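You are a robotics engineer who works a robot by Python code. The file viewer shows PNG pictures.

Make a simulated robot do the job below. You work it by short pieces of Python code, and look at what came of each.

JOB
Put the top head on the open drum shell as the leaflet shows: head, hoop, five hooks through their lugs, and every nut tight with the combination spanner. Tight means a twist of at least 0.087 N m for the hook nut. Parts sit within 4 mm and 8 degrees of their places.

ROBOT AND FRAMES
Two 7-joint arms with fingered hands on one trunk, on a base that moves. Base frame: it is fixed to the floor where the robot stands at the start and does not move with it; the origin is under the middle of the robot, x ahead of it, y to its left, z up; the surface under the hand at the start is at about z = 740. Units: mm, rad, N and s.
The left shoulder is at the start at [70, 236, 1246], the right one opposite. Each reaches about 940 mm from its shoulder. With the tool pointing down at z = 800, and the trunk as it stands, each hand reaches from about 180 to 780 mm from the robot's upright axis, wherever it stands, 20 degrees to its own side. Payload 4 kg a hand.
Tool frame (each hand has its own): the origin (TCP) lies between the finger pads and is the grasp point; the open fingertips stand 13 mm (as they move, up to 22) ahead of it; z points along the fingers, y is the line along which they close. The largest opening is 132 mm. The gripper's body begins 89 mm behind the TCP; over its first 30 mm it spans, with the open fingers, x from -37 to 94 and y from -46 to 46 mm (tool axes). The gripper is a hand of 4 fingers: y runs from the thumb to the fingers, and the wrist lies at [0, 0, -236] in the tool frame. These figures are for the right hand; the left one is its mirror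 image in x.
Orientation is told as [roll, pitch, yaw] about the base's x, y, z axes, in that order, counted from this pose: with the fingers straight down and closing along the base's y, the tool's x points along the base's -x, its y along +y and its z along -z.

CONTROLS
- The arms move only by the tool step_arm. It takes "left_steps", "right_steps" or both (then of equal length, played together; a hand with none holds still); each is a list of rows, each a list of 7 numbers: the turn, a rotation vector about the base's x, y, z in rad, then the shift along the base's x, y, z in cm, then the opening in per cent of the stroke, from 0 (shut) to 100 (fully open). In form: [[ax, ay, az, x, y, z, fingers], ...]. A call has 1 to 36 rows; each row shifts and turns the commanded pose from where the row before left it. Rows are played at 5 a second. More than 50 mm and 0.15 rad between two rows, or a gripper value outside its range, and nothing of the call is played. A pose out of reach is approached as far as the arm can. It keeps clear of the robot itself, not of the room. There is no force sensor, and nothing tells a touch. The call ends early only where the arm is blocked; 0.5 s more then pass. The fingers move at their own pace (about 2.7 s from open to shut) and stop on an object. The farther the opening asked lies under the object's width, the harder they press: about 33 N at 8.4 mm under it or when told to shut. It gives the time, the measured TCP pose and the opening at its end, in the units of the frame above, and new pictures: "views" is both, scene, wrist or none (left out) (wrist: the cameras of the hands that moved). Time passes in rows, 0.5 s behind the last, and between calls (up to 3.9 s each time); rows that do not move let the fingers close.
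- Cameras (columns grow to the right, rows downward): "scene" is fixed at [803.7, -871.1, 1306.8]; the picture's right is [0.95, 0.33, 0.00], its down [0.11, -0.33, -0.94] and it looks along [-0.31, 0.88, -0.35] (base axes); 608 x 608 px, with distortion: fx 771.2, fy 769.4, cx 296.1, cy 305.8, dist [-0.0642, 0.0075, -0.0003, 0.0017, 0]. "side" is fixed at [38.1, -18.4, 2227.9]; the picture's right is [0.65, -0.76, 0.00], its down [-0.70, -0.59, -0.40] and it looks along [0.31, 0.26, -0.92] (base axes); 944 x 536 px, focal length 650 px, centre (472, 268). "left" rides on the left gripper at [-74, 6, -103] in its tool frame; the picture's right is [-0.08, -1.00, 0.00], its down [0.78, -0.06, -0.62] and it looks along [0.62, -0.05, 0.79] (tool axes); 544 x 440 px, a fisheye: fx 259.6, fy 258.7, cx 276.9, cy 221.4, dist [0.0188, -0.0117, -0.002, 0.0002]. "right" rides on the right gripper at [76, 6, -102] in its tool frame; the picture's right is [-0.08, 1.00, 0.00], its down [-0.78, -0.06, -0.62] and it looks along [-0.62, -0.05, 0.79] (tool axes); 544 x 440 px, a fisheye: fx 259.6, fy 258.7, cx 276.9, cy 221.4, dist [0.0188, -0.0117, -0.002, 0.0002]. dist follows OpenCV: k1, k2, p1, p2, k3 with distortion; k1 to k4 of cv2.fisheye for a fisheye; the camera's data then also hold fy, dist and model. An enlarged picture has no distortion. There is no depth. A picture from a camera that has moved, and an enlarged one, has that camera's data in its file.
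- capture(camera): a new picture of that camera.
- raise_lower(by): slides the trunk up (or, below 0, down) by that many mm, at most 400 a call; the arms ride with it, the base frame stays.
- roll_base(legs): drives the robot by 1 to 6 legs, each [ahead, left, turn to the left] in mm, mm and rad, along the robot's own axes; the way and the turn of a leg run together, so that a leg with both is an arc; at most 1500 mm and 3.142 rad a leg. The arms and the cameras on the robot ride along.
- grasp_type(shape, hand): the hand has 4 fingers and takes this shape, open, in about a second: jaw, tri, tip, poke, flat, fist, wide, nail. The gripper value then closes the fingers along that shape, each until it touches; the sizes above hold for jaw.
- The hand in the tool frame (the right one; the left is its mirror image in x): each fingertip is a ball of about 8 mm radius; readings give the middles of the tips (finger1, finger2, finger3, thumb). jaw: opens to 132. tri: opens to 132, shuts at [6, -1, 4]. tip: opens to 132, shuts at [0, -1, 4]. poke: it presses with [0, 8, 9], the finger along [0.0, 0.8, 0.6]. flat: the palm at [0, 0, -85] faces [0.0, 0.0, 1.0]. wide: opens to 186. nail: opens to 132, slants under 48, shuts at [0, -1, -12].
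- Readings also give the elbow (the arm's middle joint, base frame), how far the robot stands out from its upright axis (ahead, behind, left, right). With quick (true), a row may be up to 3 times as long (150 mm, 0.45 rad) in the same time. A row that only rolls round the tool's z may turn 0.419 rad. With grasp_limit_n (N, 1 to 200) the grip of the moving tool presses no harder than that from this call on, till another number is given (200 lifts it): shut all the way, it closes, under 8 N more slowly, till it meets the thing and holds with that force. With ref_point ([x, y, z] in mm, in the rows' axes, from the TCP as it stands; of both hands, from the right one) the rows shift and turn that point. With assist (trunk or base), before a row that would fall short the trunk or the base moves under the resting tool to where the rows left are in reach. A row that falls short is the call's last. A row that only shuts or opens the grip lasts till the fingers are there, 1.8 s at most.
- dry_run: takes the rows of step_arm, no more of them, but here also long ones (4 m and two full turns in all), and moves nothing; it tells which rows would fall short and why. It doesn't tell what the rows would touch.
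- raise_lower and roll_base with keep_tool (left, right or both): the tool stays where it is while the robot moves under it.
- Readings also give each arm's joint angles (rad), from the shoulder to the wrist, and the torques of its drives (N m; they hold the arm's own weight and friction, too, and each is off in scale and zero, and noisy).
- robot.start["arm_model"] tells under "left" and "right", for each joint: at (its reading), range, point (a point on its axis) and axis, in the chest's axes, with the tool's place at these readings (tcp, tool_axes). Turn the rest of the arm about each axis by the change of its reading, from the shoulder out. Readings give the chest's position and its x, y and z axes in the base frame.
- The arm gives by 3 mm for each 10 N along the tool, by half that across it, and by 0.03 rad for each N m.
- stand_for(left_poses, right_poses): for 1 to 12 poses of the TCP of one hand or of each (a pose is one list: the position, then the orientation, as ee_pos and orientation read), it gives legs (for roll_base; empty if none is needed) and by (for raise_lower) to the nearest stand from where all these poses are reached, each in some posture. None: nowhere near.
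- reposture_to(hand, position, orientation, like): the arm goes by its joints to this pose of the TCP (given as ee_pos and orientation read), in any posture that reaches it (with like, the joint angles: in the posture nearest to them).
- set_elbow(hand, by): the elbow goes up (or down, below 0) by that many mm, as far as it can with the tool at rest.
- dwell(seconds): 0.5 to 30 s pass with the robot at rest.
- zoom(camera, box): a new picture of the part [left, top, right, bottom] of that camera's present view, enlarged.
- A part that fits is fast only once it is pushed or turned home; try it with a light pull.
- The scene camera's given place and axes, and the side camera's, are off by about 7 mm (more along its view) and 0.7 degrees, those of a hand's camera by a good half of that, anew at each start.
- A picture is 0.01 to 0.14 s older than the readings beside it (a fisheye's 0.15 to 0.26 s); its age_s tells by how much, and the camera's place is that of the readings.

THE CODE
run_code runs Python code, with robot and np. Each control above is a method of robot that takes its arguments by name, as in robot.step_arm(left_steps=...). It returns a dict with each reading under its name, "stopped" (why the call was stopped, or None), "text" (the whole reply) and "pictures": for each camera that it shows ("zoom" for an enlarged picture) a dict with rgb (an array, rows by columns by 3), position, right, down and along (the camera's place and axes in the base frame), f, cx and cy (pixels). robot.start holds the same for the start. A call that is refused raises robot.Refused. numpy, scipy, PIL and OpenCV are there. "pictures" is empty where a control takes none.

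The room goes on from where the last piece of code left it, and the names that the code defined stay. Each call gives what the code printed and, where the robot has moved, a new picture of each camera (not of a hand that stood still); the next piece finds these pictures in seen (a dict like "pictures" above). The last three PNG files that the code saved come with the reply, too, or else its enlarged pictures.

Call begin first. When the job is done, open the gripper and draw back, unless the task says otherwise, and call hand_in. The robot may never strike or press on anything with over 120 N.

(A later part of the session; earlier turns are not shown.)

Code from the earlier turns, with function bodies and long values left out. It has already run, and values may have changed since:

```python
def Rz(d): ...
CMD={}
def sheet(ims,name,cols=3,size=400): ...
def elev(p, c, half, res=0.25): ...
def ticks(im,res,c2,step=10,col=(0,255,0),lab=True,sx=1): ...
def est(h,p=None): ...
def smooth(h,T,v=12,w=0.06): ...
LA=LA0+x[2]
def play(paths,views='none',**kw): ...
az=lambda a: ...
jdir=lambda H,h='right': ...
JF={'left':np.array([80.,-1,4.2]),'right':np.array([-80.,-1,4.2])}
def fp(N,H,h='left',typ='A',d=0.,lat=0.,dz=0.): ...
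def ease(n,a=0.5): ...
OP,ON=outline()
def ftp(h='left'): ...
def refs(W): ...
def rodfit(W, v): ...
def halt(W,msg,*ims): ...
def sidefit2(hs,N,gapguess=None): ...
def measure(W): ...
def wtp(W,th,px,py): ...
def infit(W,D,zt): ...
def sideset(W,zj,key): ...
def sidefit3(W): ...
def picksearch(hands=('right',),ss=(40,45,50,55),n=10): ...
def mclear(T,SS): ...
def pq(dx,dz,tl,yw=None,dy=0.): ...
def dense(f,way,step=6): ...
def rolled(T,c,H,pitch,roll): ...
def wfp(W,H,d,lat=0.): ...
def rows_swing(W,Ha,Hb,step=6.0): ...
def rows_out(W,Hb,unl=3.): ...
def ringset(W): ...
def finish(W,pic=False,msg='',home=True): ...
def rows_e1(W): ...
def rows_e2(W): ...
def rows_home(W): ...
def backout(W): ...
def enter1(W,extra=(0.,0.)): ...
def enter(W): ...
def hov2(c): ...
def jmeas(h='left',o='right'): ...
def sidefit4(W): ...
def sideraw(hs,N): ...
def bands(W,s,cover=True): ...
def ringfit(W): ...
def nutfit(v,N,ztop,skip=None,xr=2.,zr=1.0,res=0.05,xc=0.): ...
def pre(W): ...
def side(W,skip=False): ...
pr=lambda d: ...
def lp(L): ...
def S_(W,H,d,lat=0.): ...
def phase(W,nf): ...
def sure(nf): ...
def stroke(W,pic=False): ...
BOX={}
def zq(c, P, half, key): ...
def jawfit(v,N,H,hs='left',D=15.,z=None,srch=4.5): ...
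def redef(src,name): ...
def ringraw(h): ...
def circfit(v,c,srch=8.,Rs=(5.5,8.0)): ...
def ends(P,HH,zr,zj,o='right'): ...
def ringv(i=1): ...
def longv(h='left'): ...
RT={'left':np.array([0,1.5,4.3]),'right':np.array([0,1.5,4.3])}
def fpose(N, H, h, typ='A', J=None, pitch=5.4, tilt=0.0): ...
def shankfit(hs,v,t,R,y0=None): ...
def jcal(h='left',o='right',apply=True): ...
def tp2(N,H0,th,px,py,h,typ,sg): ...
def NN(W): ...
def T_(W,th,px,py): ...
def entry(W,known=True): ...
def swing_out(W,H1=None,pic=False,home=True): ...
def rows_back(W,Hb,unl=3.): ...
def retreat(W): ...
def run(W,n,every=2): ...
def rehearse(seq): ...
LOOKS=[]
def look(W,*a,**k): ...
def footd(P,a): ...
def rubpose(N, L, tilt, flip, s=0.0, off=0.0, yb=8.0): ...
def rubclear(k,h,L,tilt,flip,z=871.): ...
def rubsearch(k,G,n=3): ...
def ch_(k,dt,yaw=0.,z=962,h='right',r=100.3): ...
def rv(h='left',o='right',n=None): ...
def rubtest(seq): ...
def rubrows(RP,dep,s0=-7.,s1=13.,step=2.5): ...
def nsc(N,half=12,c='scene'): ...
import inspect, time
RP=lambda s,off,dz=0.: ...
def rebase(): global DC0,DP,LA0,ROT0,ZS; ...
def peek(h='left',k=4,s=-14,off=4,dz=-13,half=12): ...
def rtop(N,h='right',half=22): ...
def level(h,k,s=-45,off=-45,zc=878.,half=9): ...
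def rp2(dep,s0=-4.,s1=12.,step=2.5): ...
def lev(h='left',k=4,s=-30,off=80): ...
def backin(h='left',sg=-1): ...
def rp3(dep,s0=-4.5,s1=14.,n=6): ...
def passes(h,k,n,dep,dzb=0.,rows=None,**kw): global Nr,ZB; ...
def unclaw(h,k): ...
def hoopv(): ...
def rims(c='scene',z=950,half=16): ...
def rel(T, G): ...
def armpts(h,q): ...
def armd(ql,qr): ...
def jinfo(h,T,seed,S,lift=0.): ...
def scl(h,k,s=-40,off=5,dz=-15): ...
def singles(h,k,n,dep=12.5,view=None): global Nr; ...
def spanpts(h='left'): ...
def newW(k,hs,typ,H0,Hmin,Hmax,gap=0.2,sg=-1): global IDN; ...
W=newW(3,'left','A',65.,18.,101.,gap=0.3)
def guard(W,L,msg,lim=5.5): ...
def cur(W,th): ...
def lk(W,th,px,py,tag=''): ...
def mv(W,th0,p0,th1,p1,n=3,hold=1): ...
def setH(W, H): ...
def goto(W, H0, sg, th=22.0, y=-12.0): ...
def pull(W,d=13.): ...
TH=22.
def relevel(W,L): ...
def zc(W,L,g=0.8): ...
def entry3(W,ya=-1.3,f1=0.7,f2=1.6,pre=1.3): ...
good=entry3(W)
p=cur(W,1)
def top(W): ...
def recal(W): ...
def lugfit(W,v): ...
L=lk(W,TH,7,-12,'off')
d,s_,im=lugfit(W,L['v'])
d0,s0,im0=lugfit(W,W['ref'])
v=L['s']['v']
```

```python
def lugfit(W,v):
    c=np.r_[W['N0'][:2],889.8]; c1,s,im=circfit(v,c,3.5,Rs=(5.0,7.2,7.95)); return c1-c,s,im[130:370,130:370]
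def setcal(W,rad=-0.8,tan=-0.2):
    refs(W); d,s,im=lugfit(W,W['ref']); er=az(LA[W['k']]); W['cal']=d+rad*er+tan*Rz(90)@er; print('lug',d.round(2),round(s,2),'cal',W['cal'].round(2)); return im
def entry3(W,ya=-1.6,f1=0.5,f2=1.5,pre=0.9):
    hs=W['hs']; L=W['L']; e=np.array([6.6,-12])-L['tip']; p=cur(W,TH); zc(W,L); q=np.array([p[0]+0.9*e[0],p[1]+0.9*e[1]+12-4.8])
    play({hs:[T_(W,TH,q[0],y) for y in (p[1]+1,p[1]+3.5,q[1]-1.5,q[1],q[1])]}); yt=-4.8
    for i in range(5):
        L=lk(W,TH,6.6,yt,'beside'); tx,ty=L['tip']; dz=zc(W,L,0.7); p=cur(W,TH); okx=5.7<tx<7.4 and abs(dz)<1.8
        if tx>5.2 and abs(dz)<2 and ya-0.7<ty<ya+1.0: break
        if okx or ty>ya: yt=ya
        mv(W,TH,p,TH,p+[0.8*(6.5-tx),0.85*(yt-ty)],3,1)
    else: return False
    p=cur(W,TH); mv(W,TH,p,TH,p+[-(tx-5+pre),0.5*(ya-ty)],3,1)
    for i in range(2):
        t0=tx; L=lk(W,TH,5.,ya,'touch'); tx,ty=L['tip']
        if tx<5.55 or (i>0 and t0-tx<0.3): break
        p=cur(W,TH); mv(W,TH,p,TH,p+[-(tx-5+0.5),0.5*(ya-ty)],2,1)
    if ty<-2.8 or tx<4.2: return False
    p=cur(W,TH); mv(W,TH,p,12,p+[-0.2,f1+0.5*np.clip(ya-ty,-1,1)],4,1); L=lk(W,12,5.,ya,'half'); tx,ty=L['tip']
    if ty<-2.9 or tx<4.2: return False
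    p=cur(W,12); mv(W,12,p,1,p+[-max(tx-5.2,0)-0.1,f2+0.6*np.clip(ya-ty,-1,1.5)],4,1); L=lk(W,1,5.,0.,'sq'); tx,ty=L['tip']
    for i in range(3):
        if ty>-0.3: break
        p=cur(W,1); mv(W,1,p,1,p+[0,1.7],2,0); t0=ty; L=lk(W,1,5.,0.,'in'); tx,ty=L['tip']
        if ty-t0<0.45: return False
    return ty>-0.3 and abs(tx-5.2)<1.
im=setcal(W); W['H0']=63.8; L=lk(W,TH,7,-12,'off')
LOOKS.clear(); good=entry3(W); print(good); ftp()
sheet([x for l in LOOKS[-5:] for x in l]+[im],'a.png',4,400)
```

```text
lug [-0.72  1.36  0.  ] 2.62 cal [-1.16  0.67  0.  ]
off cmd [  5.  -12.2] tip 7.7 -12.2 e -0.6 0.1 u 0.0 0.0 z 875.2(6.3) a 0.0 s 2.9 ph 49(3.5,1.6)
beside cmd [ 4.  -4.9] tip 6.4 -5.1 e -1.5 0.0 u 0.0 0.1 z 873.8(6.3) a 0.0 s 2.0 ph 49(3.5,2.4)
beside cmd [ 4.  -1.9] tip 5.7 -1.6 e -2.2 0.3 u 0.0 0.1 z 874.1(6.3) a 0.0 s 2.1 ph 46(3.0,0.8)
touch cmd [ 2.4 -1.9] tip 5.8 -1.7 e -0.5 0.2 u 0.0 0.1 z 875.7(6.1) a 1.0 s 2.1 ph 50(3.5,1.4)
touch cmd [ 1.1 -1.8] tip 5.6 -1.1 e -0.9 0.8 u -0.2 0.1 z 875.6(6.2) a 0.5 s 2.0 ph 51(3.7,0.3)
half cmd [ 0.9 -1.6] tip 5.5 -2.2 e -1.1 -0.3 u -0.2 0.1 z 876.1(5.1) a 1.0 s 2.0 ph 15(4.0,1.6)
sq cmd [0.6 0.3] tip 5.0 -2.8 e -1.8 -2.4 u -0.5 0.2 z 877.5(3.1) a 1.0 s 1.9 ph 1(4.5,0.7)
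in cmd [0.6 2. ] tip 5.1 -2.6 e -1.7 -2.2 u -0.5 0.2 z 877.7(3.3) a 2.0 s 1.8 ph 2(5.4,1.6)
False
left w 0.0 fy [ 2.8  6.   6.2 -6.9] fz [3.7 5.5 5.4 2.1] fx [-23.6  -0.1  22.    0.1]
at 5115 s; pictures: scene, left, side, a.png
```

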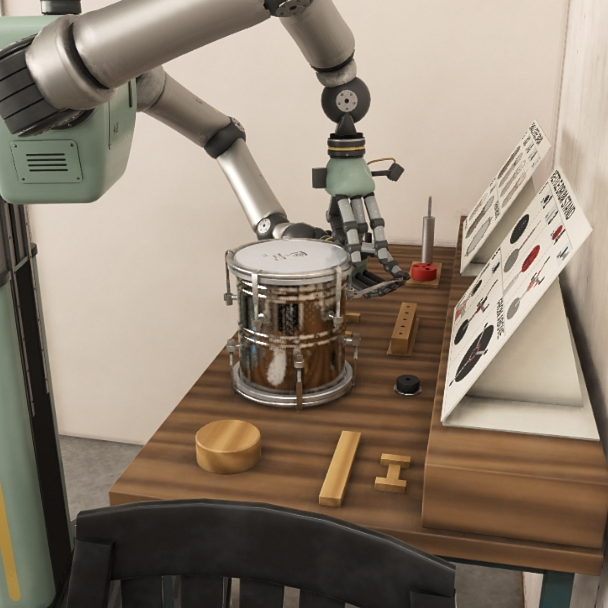

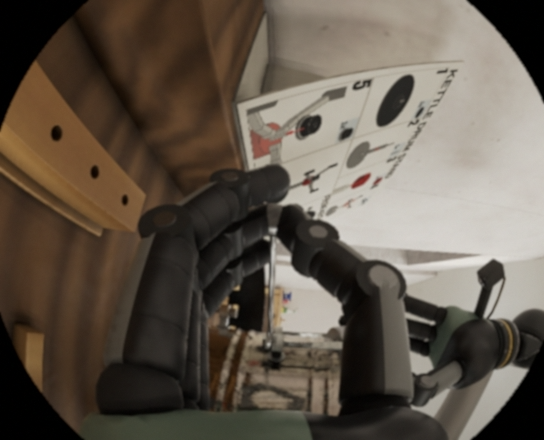

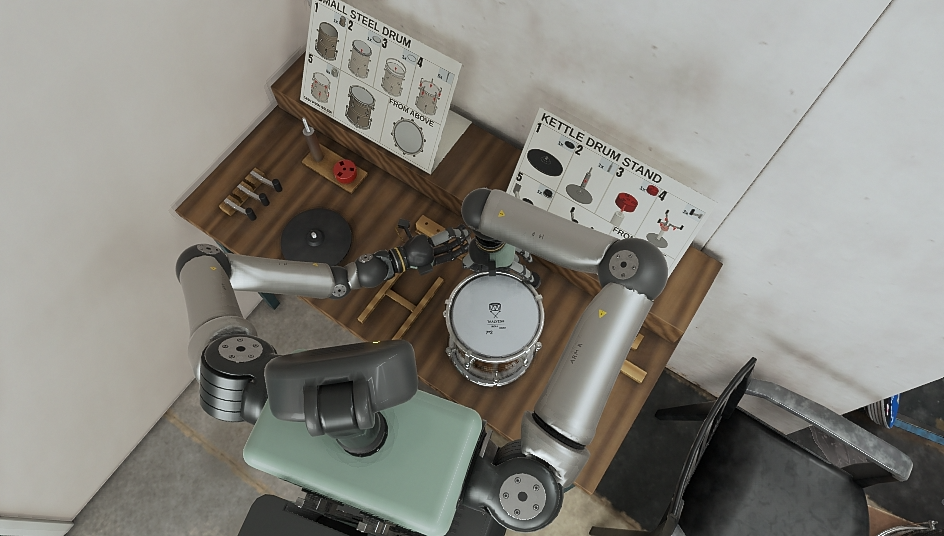

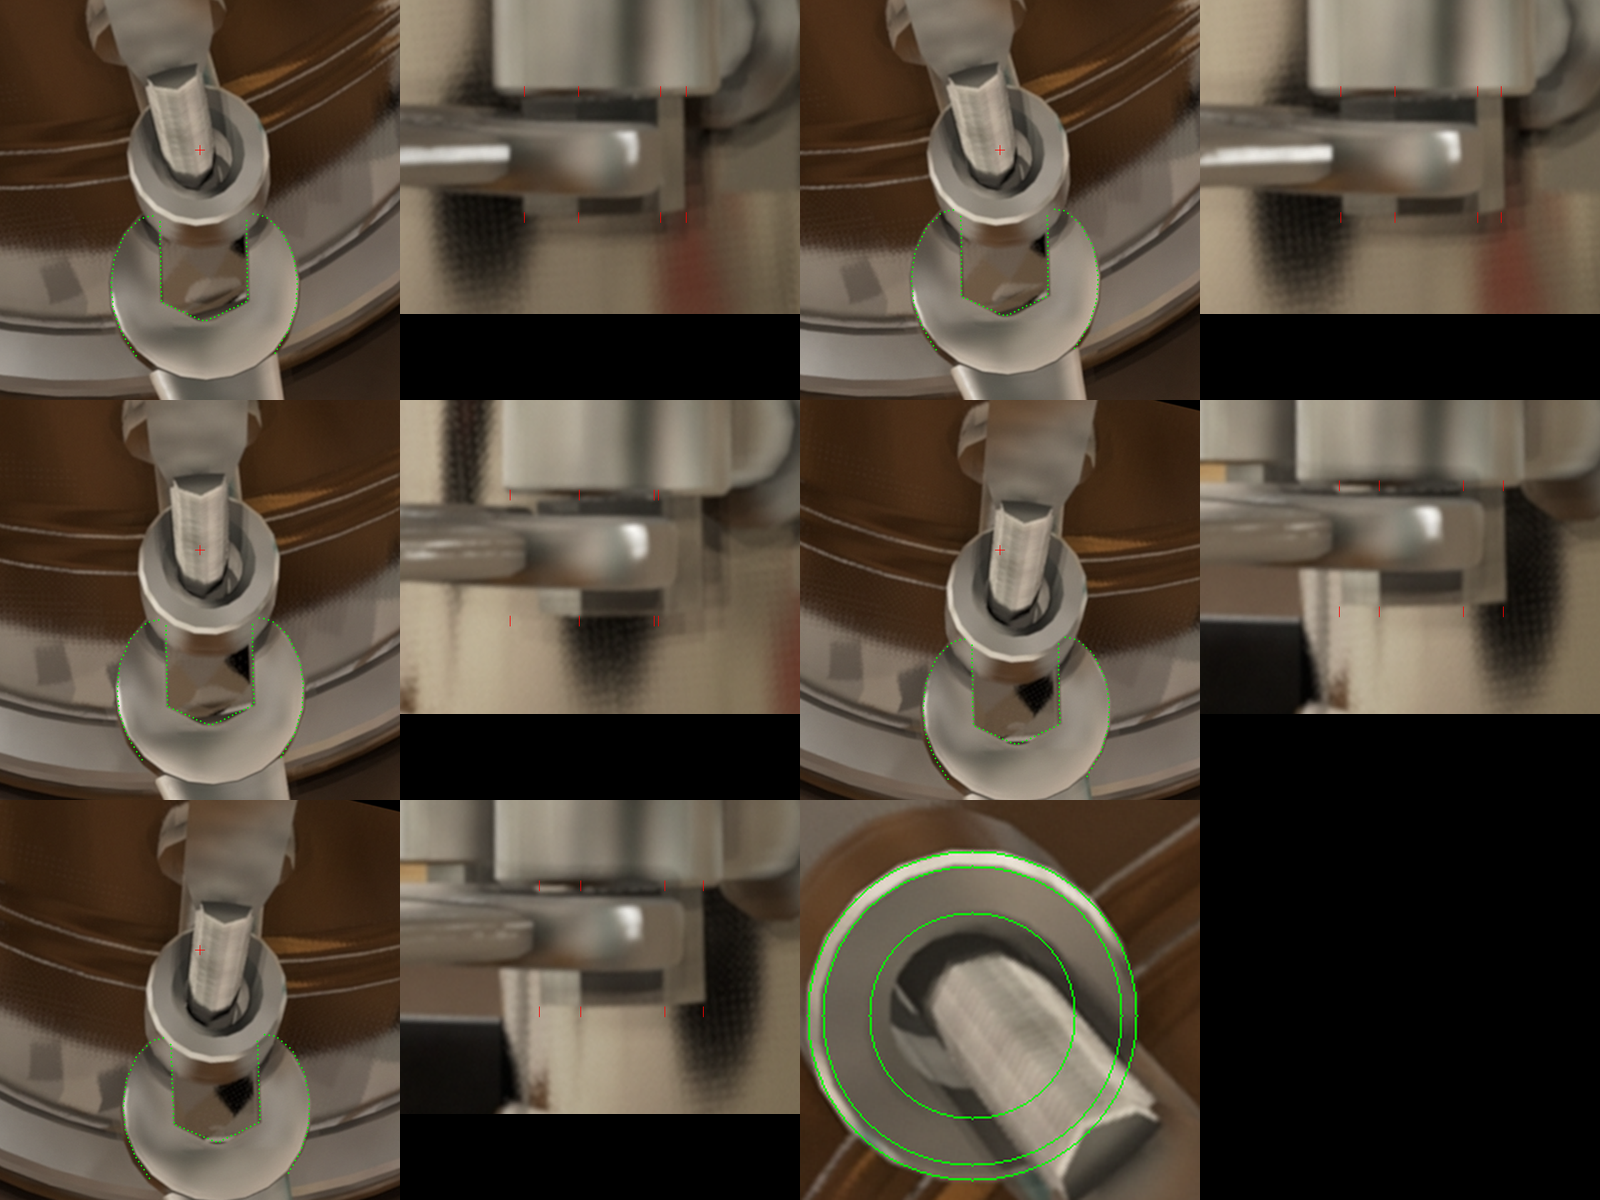

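```python
import inspect,time
print(np.round(OP[::3],1).tolist())
p=cur(W,1); print(p); W['c'][2]-=1.2
mv(W,1,p,1,p+[2.0,-2.2],3,1)
L=lk(W,1,5.,-2.6,'eased')
sheet([L['f']['im'],L['s']['nf']['im'],L['s']['im']],'c.png',2,600)
```

```text
[[-8.4, 10.0], [-9.2, 8.6], [-10.1, 7.1], [-10.6, 5.6], [-11.0, 4.1], [-11.1, 2.4], [-11.1, 0.7], [-10.9, -1.0], [-10.4, -2.6], [-9.7, -4.0], [-8.6, -5.4], [-7.2, -6.5], [-5.2, -5.9], [-5.2, -4.4], [-5.2, -2.8], [-5.2, -1.2], [-5.2, 0.3], [-5.2, 1.9], [-5.2, 3.4], [-4.0, 4.2], [-2.6, 4.9], [-1.2, 5.6], [8.4, 10.0], [9.2, 8.6], [10.1, 7.1], [10.6, 5.6], [11.0, 4.1], [11.1, 2.4], [11.1, 0.7], [10.9, -1.0], [10.4, -2.6], [9.7, -4.0], [8.6, -5.4], [7.2, -6.5], [5.2, -5.9], [5.2, -4.4], [5.2, -2.8], [5.2, -1.2], [5.2, 0.3], [5.2, 1.9], [5.2, 3.4], [4.0, 4.2], [2.6, 4.9], [1.2, 5.6]]
[0.583 2.017]
eased cmd [ 2.6 -0.2] tip 5.1 -2.4 e -1.7 0.7 u -0.5 0.2 z 877.0(3.4) a 0.5 s 1.9 ph 25(3.7,1.6)
at 5117 s; pictures: scene, side, c.png
```

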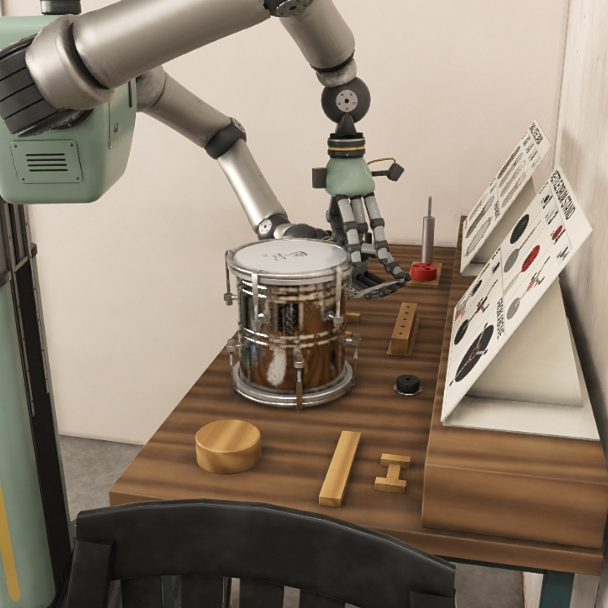

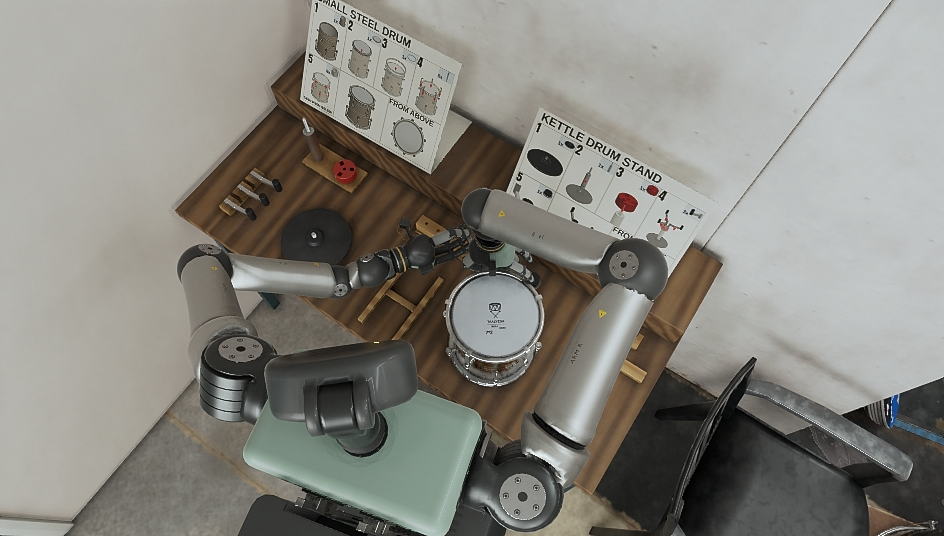

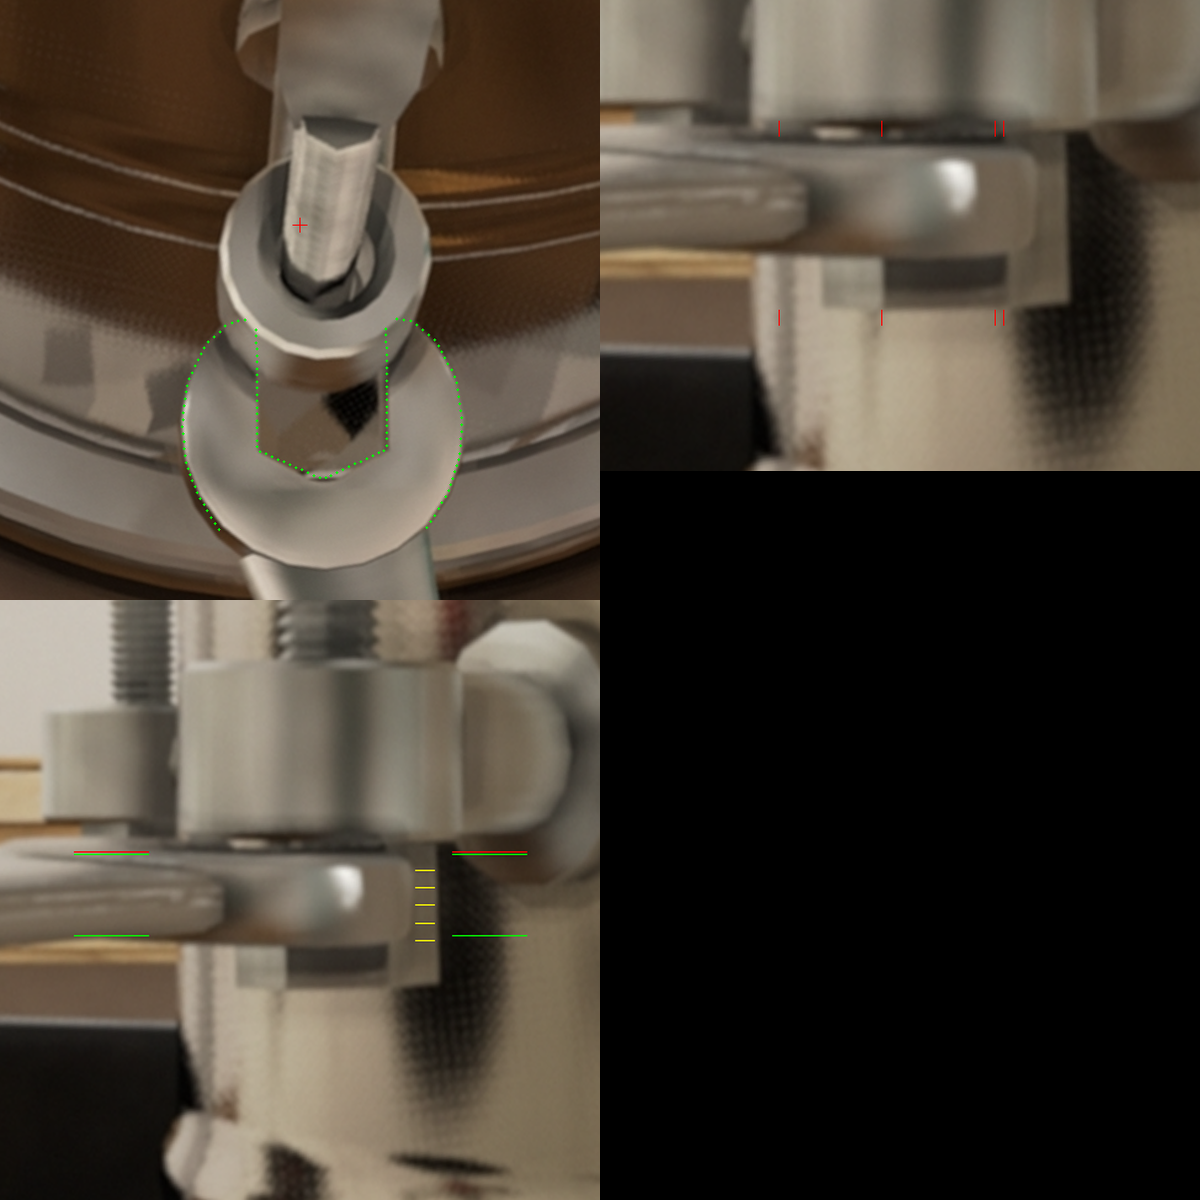

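```python
p=cur(W,1); W['c'][2]-=0.8
mv(W,1,p,-13,p+[0.3,0.3],5,1)
L=lk(W,-13,5.,-2.4,'over')
sheet([L['f']['im'],L['s']['nf']['im']],'c.png',2,600)
```

```text
over cmd [2.9 0.1] tip 4.3 -3.1 e -2.3 -0.3 u -0.3 0.1 z 875.8(3.7) a 0.5 s 2.2 ph 17(6.3,1.8)
at 5119 s; pictures: scene, left, side, c.png
```

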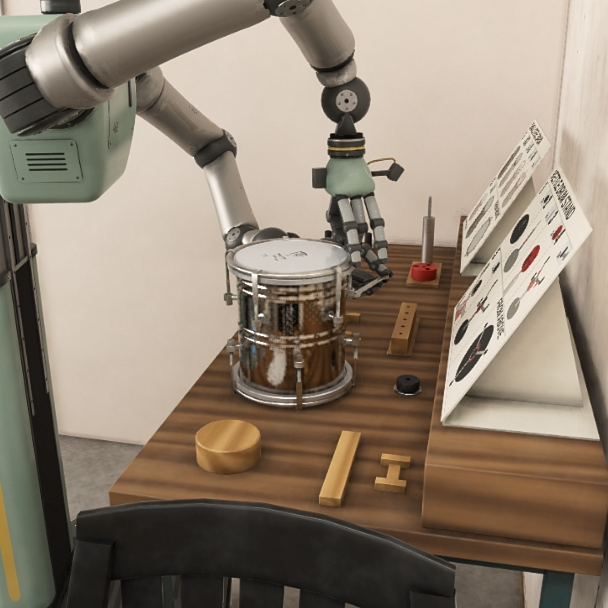

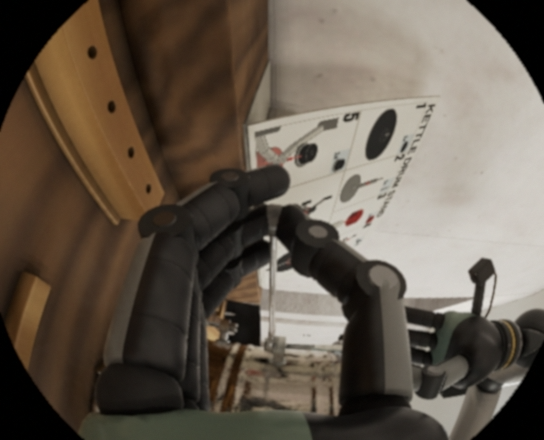

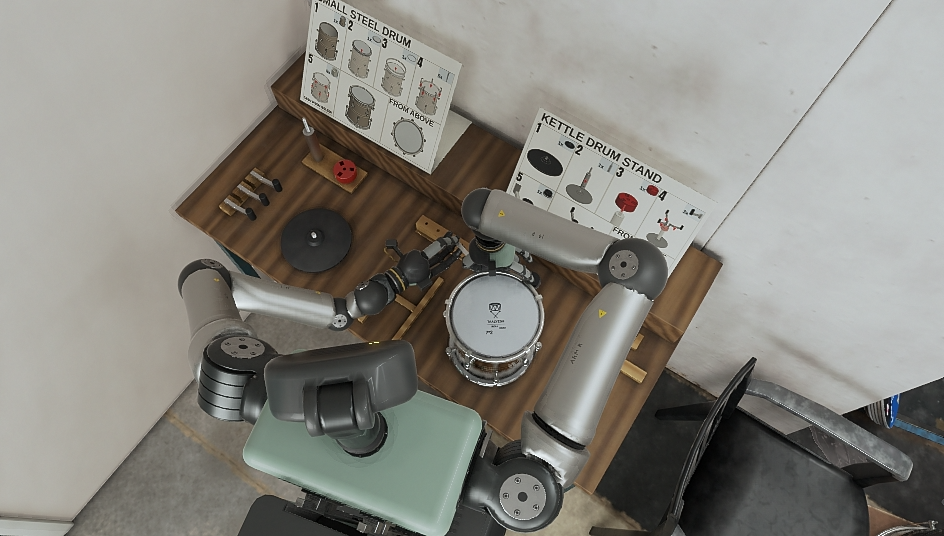

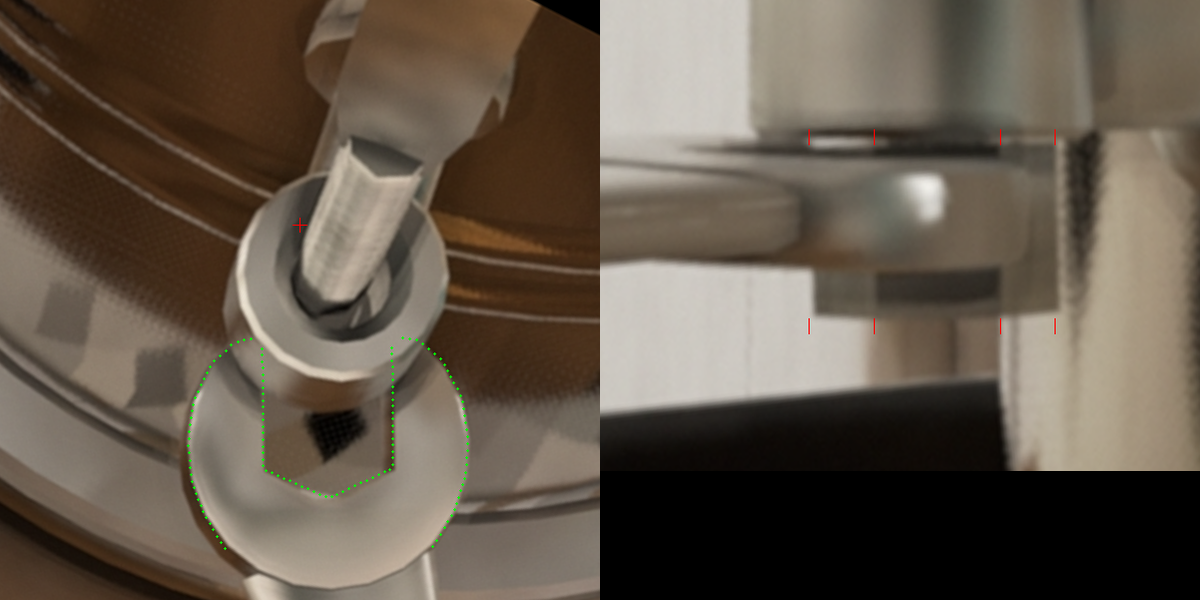

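```python
def orbit(W,dH,n=None,hold=1,dz=0.):
    hs=W['hs']; T=CMD[hs]; c=T[0]+T[1]@JF[hs]; a=T[1]@(RT[hs]-JF[hs]); Ha=np.degrees(np.arctan2(a[1],a[0])); N=W['N0']+W['cal']; r=c-N; n=n or max(2,int(np.ceil(abs(dH)/5.)))
    P=[fp(N+Rz(dH*s)@r+[0,0,dz*s],Ha+dH*s,hs,W['typ']) for s in ease(n,0.5)]; play({hs:P+[P[-1]]*hold}); return Ha+dH
H=orbit(W,22); W['H0']+=22+14; print(H,W['H0'])
L=lk(W,1,5.,-2.4,'orb')
sheet([L['f']['im'],L['s']['nf']['im']],'c.png',2,600)
```

```text
98.79999999996505 99.8
orb cmd [2.9 0.3] tip 4.9 -2.2 e -1.4 -0.2 u -0.0 0.2 z 876.6(7.1) a 1.0 s 2.2 ph 38(6.9,3.3)
at 5121 s; pictures: scene, left, side, c.png
```

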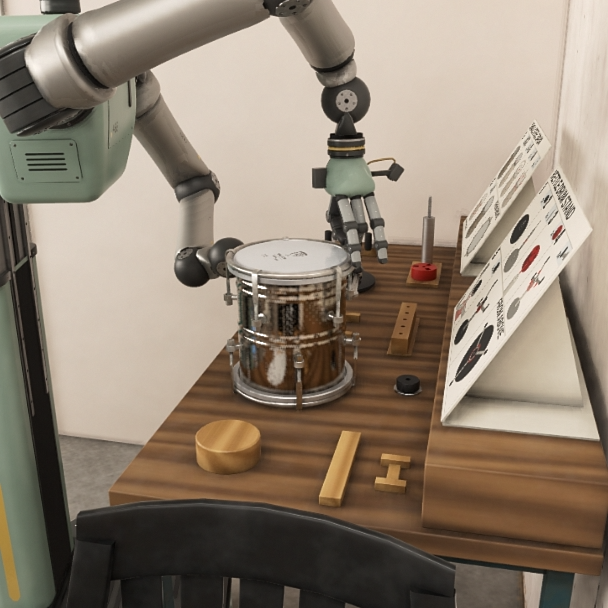

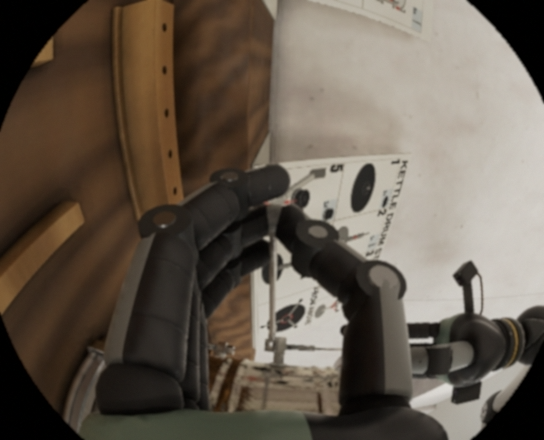

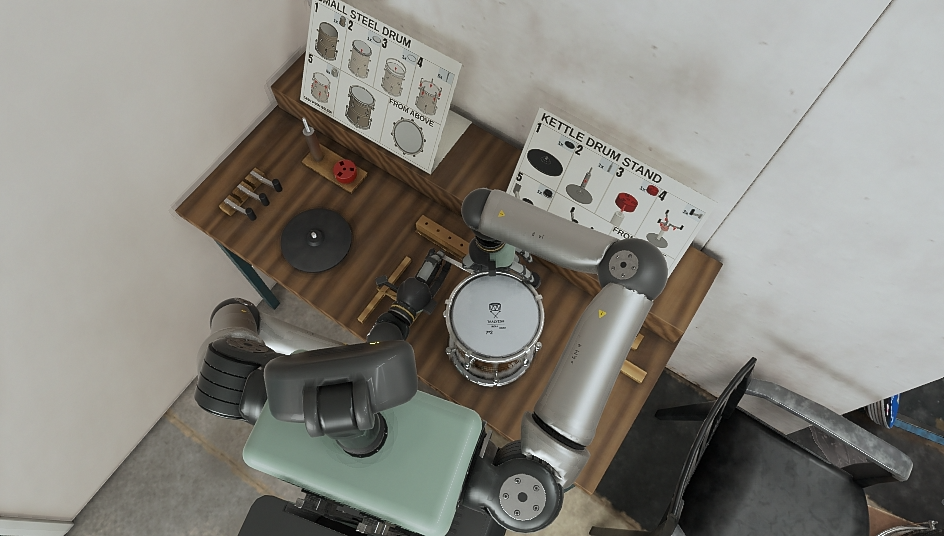

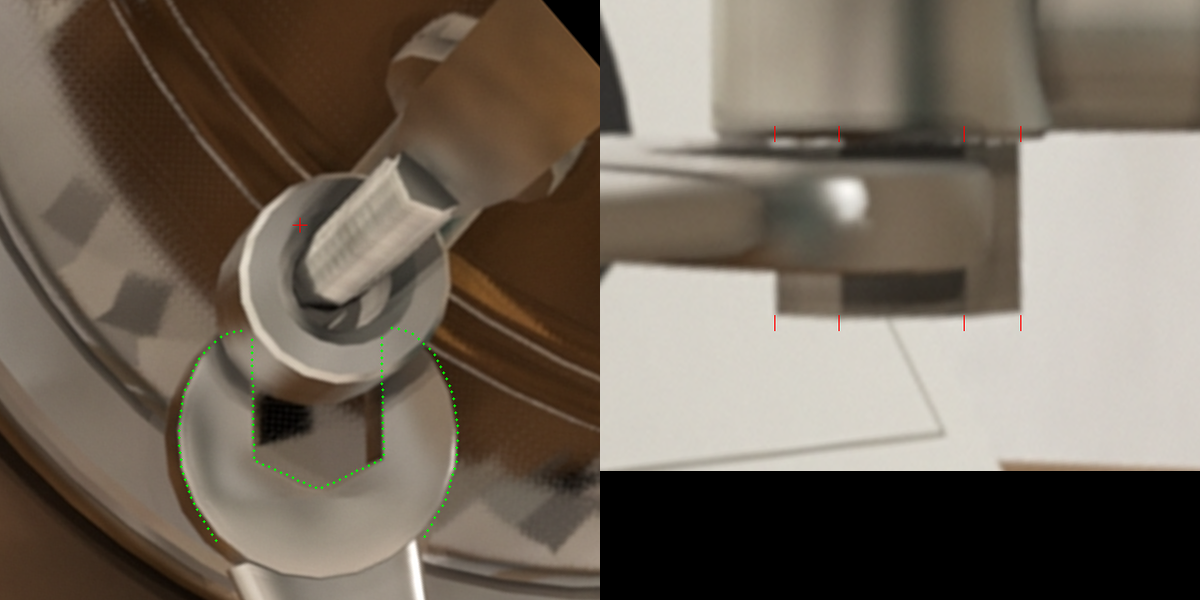

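```python
p=cur(W,1); mv(W,1,p,1,p+[1.5,-3.],3,0); pull(W,9); W['H1']=115.; BOX.clear()
goto(W,52.6,-1); recal(W); 
s=side(W,False); print('caz',s['nf']['caz'],s['nf']['s'],s['nf']['mg'],'gap',s['gap'],phase(W,s['nf']))
W['c'][2]=0; W['gap']=0.2
play({'left':[T_(W,TH,7,-12)]*2})
L=lk(W,TH,7,-12,'off'); sheet([L['f']['im'],s['nf']['im']],'c.png',2,600); ftp()
```

```text
J [124.   -4.9   1.1] {'lat': 1.04, 'dep': -0.4, 'ang': 0.0, 's': 2.7} z 874.9
caz 38.95852556305225 2.9392004423960065 0.8490864019476847 gap 0.09999999999990905 0.9585255630522482
off cmd [  7. -12.] tip 6.4 -11.8 e -1.2 0.5 u 0.5 -0.1 z 873.2(6.5) a 0.0 s 2.7 ph 40(4.2,2.2)
left w 0.0 fy [ 3.8  6.   6.9 -6.5] fz [3.6 4.9 5.2 2.5] fx [-22.6  -0.1  23.3  -0.6]
at 5128 s; pictures: scene, left, side, c.png
```

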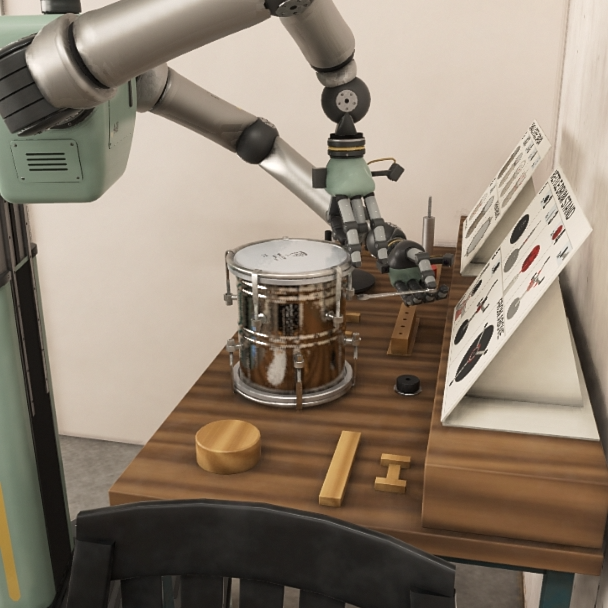

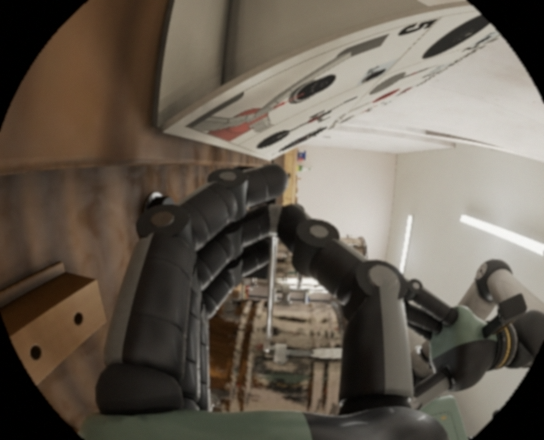

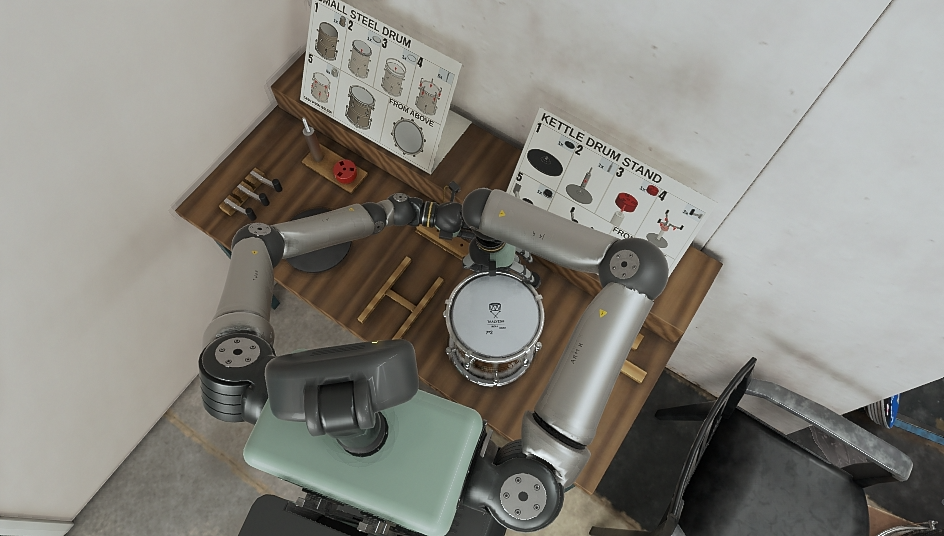

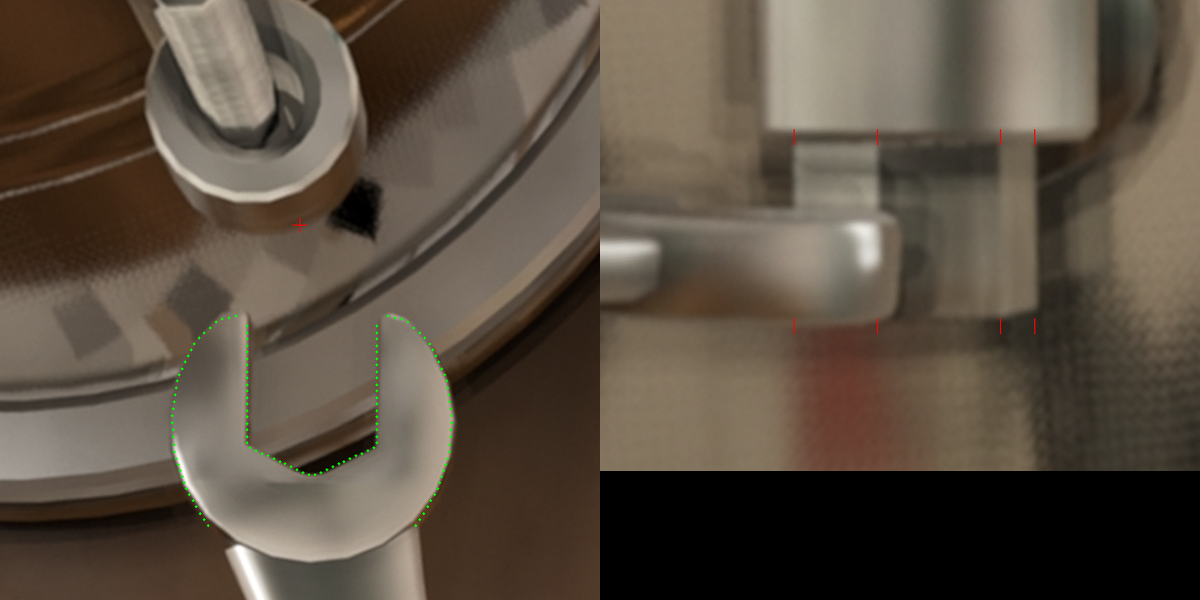

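```python
def beside(W,ya=-1.8,xa=6.6):
    hs=W['hs']; L=W['L']; e=np.array([xa,-12])-L['tip']; p=cur(W,TH); zc(W,L); q=np.array([p[0]+0.9*e[0],p[1]+0.9*e[1]+12-4.8])
    play({hs:[T_(W,TH,q[0],y) for y in (p[1]+1,p[1]+3.5,q[1]-1.5,q[1],q[1])]}); yt=-4.8
    for i in range(5):
        L=lk(W,TH,xa,yt,'beside'); tx,ty=L['tip']; dz=zc(W,L,0.7); p=cur(W,TH); okx=xa-0.8<tx<xa+0.9 and abs(dz)<1.8
        if tx>5.2 and abs(dz)<1.5 and ya-0.6<ty<ya+0.6: return True
        if okx or ty>ya: yt=ya
        mv(W,TH,p,TH,p+[0.8*(xa-tx),0.85*(yt-ty)],3,1)
    return False
W['H0']=54.; LOOKS.clear()
print(beside(W))
L=W['L']; tx,ty=L['tip']; p=cur(W,TH); mv(W,TH,p,TH,p+[-(tx-5.3+0.8),0.5*(-1.8-ty)],3,1); L=lk(W,TH,5.3,-1.8,'touch')
sheet(sum(LOOKS[-2:],[]),'c.png',2,600)
```

```text
beside cmd [10.6 -4.5] tip 9.9 -4.8 e 2.7 0.3 u 0.6 -0.1 z 876.3(5.8) a -1.5 s 2.3 ph 52(1.7,0.4)
beside cmd [ 8.  -4.5] tip 7.2 -5.0 e -0.0 0.2 u 0.6 -0.1 z 875.0(5.9) a -1.5 s 2.5 ph 40(3.3,1.0)
beside cmd [ 7.4 -1.8] tip 5.9 -2.8 e -1.4 -0.7 u 0.6 -0.1 z 877.3(6.0) a -2.0 s 2.3 ph 35(3.4,1.3)
beside cmd [ 8.  -0.9] tip 6.0 -2.0 e -1.3 0.2 u 0.6 -0.1 z 875.8(6.2) a -1.5 s 2.4 ph 54(3.3,0.9)
True
touch cmd [ 6.5 -0.8] tip 6.0 -1.4 e 0.0 0.7 u 0.6 -0.1 z 874.9(5.9) a -0.5 s 2.3 ph 39(3.8,2.5)
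at 5136 s; pictures: scene, left, side, c.png
```

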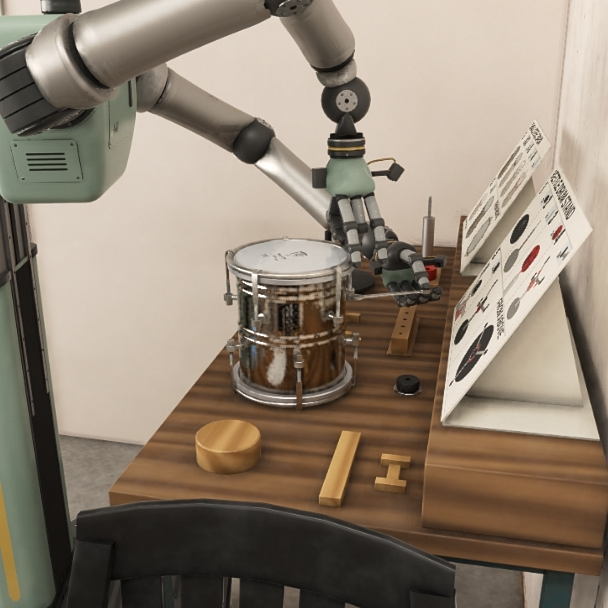

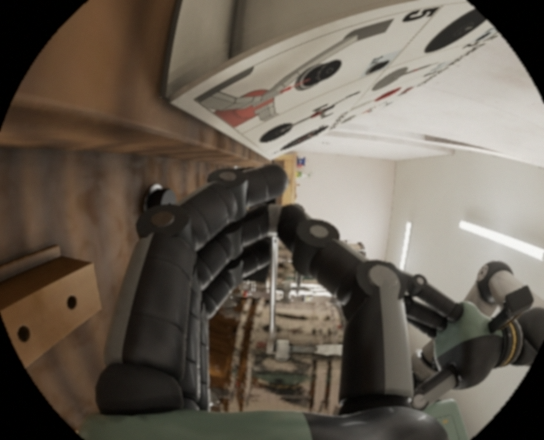

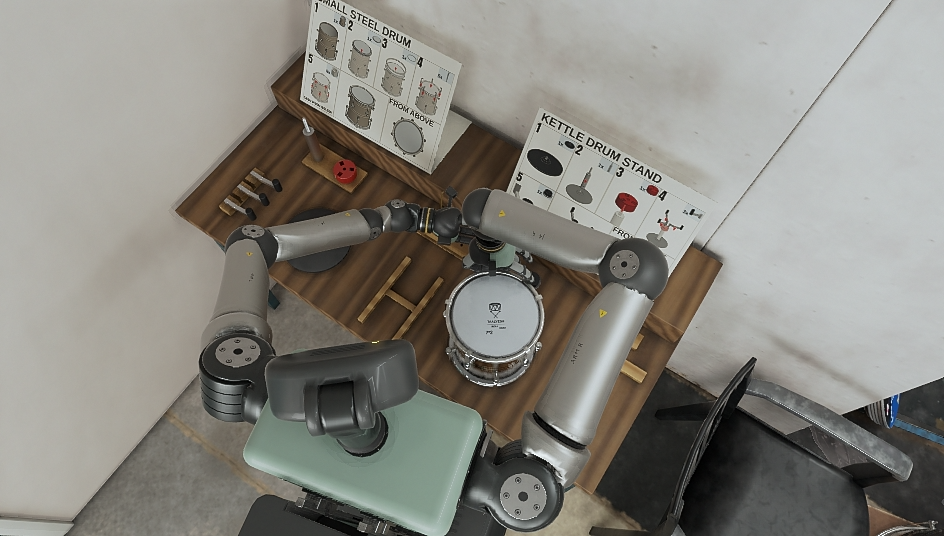

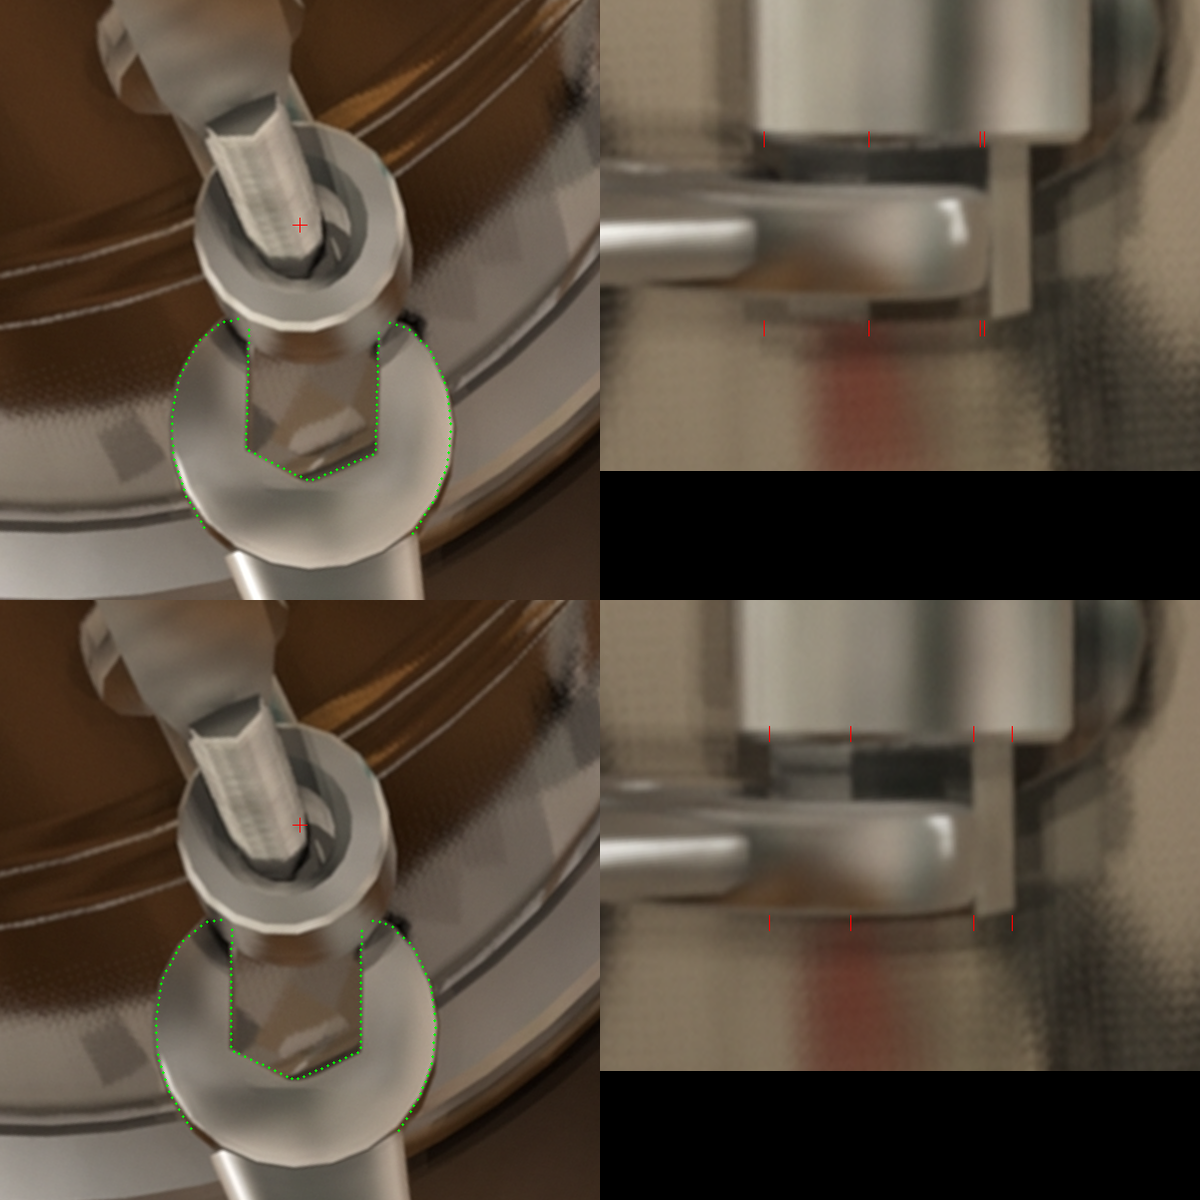

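```python
LOOKS.clear()
p=cur(W,TH); mv(W,TH,p,TH,p+[-0.8,-0.3],2,1); L=lk(W,TH,5.5,-1.8,'touch')
p=cur(W,TH); mv(W,TH,p,11,p+[0,0.3],4,1); L=lk(W,11,5.5,-1.8,'half')
p=cur(W,11); mv(W,11,p,0,p+[0,0.5],4,1); L=lk(W,0,5.5,-1.8,'sq')
sheet(sum(LOOKS[-3:],[]),'c.png',2,500)
```

```text
touch cmd [ 5.7 -1.1] tip 6.0 -1.8 e -0.1 0.4 u 0.6 -0.1 z 875.0(6.0) a 0.0 s 2.5 ph 38(4.2,0.8)
half cmd [ 5.7 -0.8] tip 5.9 -1.4 e -0.6 0.9 u 0.3 -0.0 z 871.5(5.3) a 0.0 s 2.0 ph 36(3.7,1.9)
sq cmd [ 5.7 -0.3] tip 4.9 -1.6 e -2.0 0.9 u -0.1 0.2 z 870.0(3.2) a -3.5 s 1.9 ph 16(2.6,0.2)
at 5141 s; pictures: scene, left, side, c.png
```

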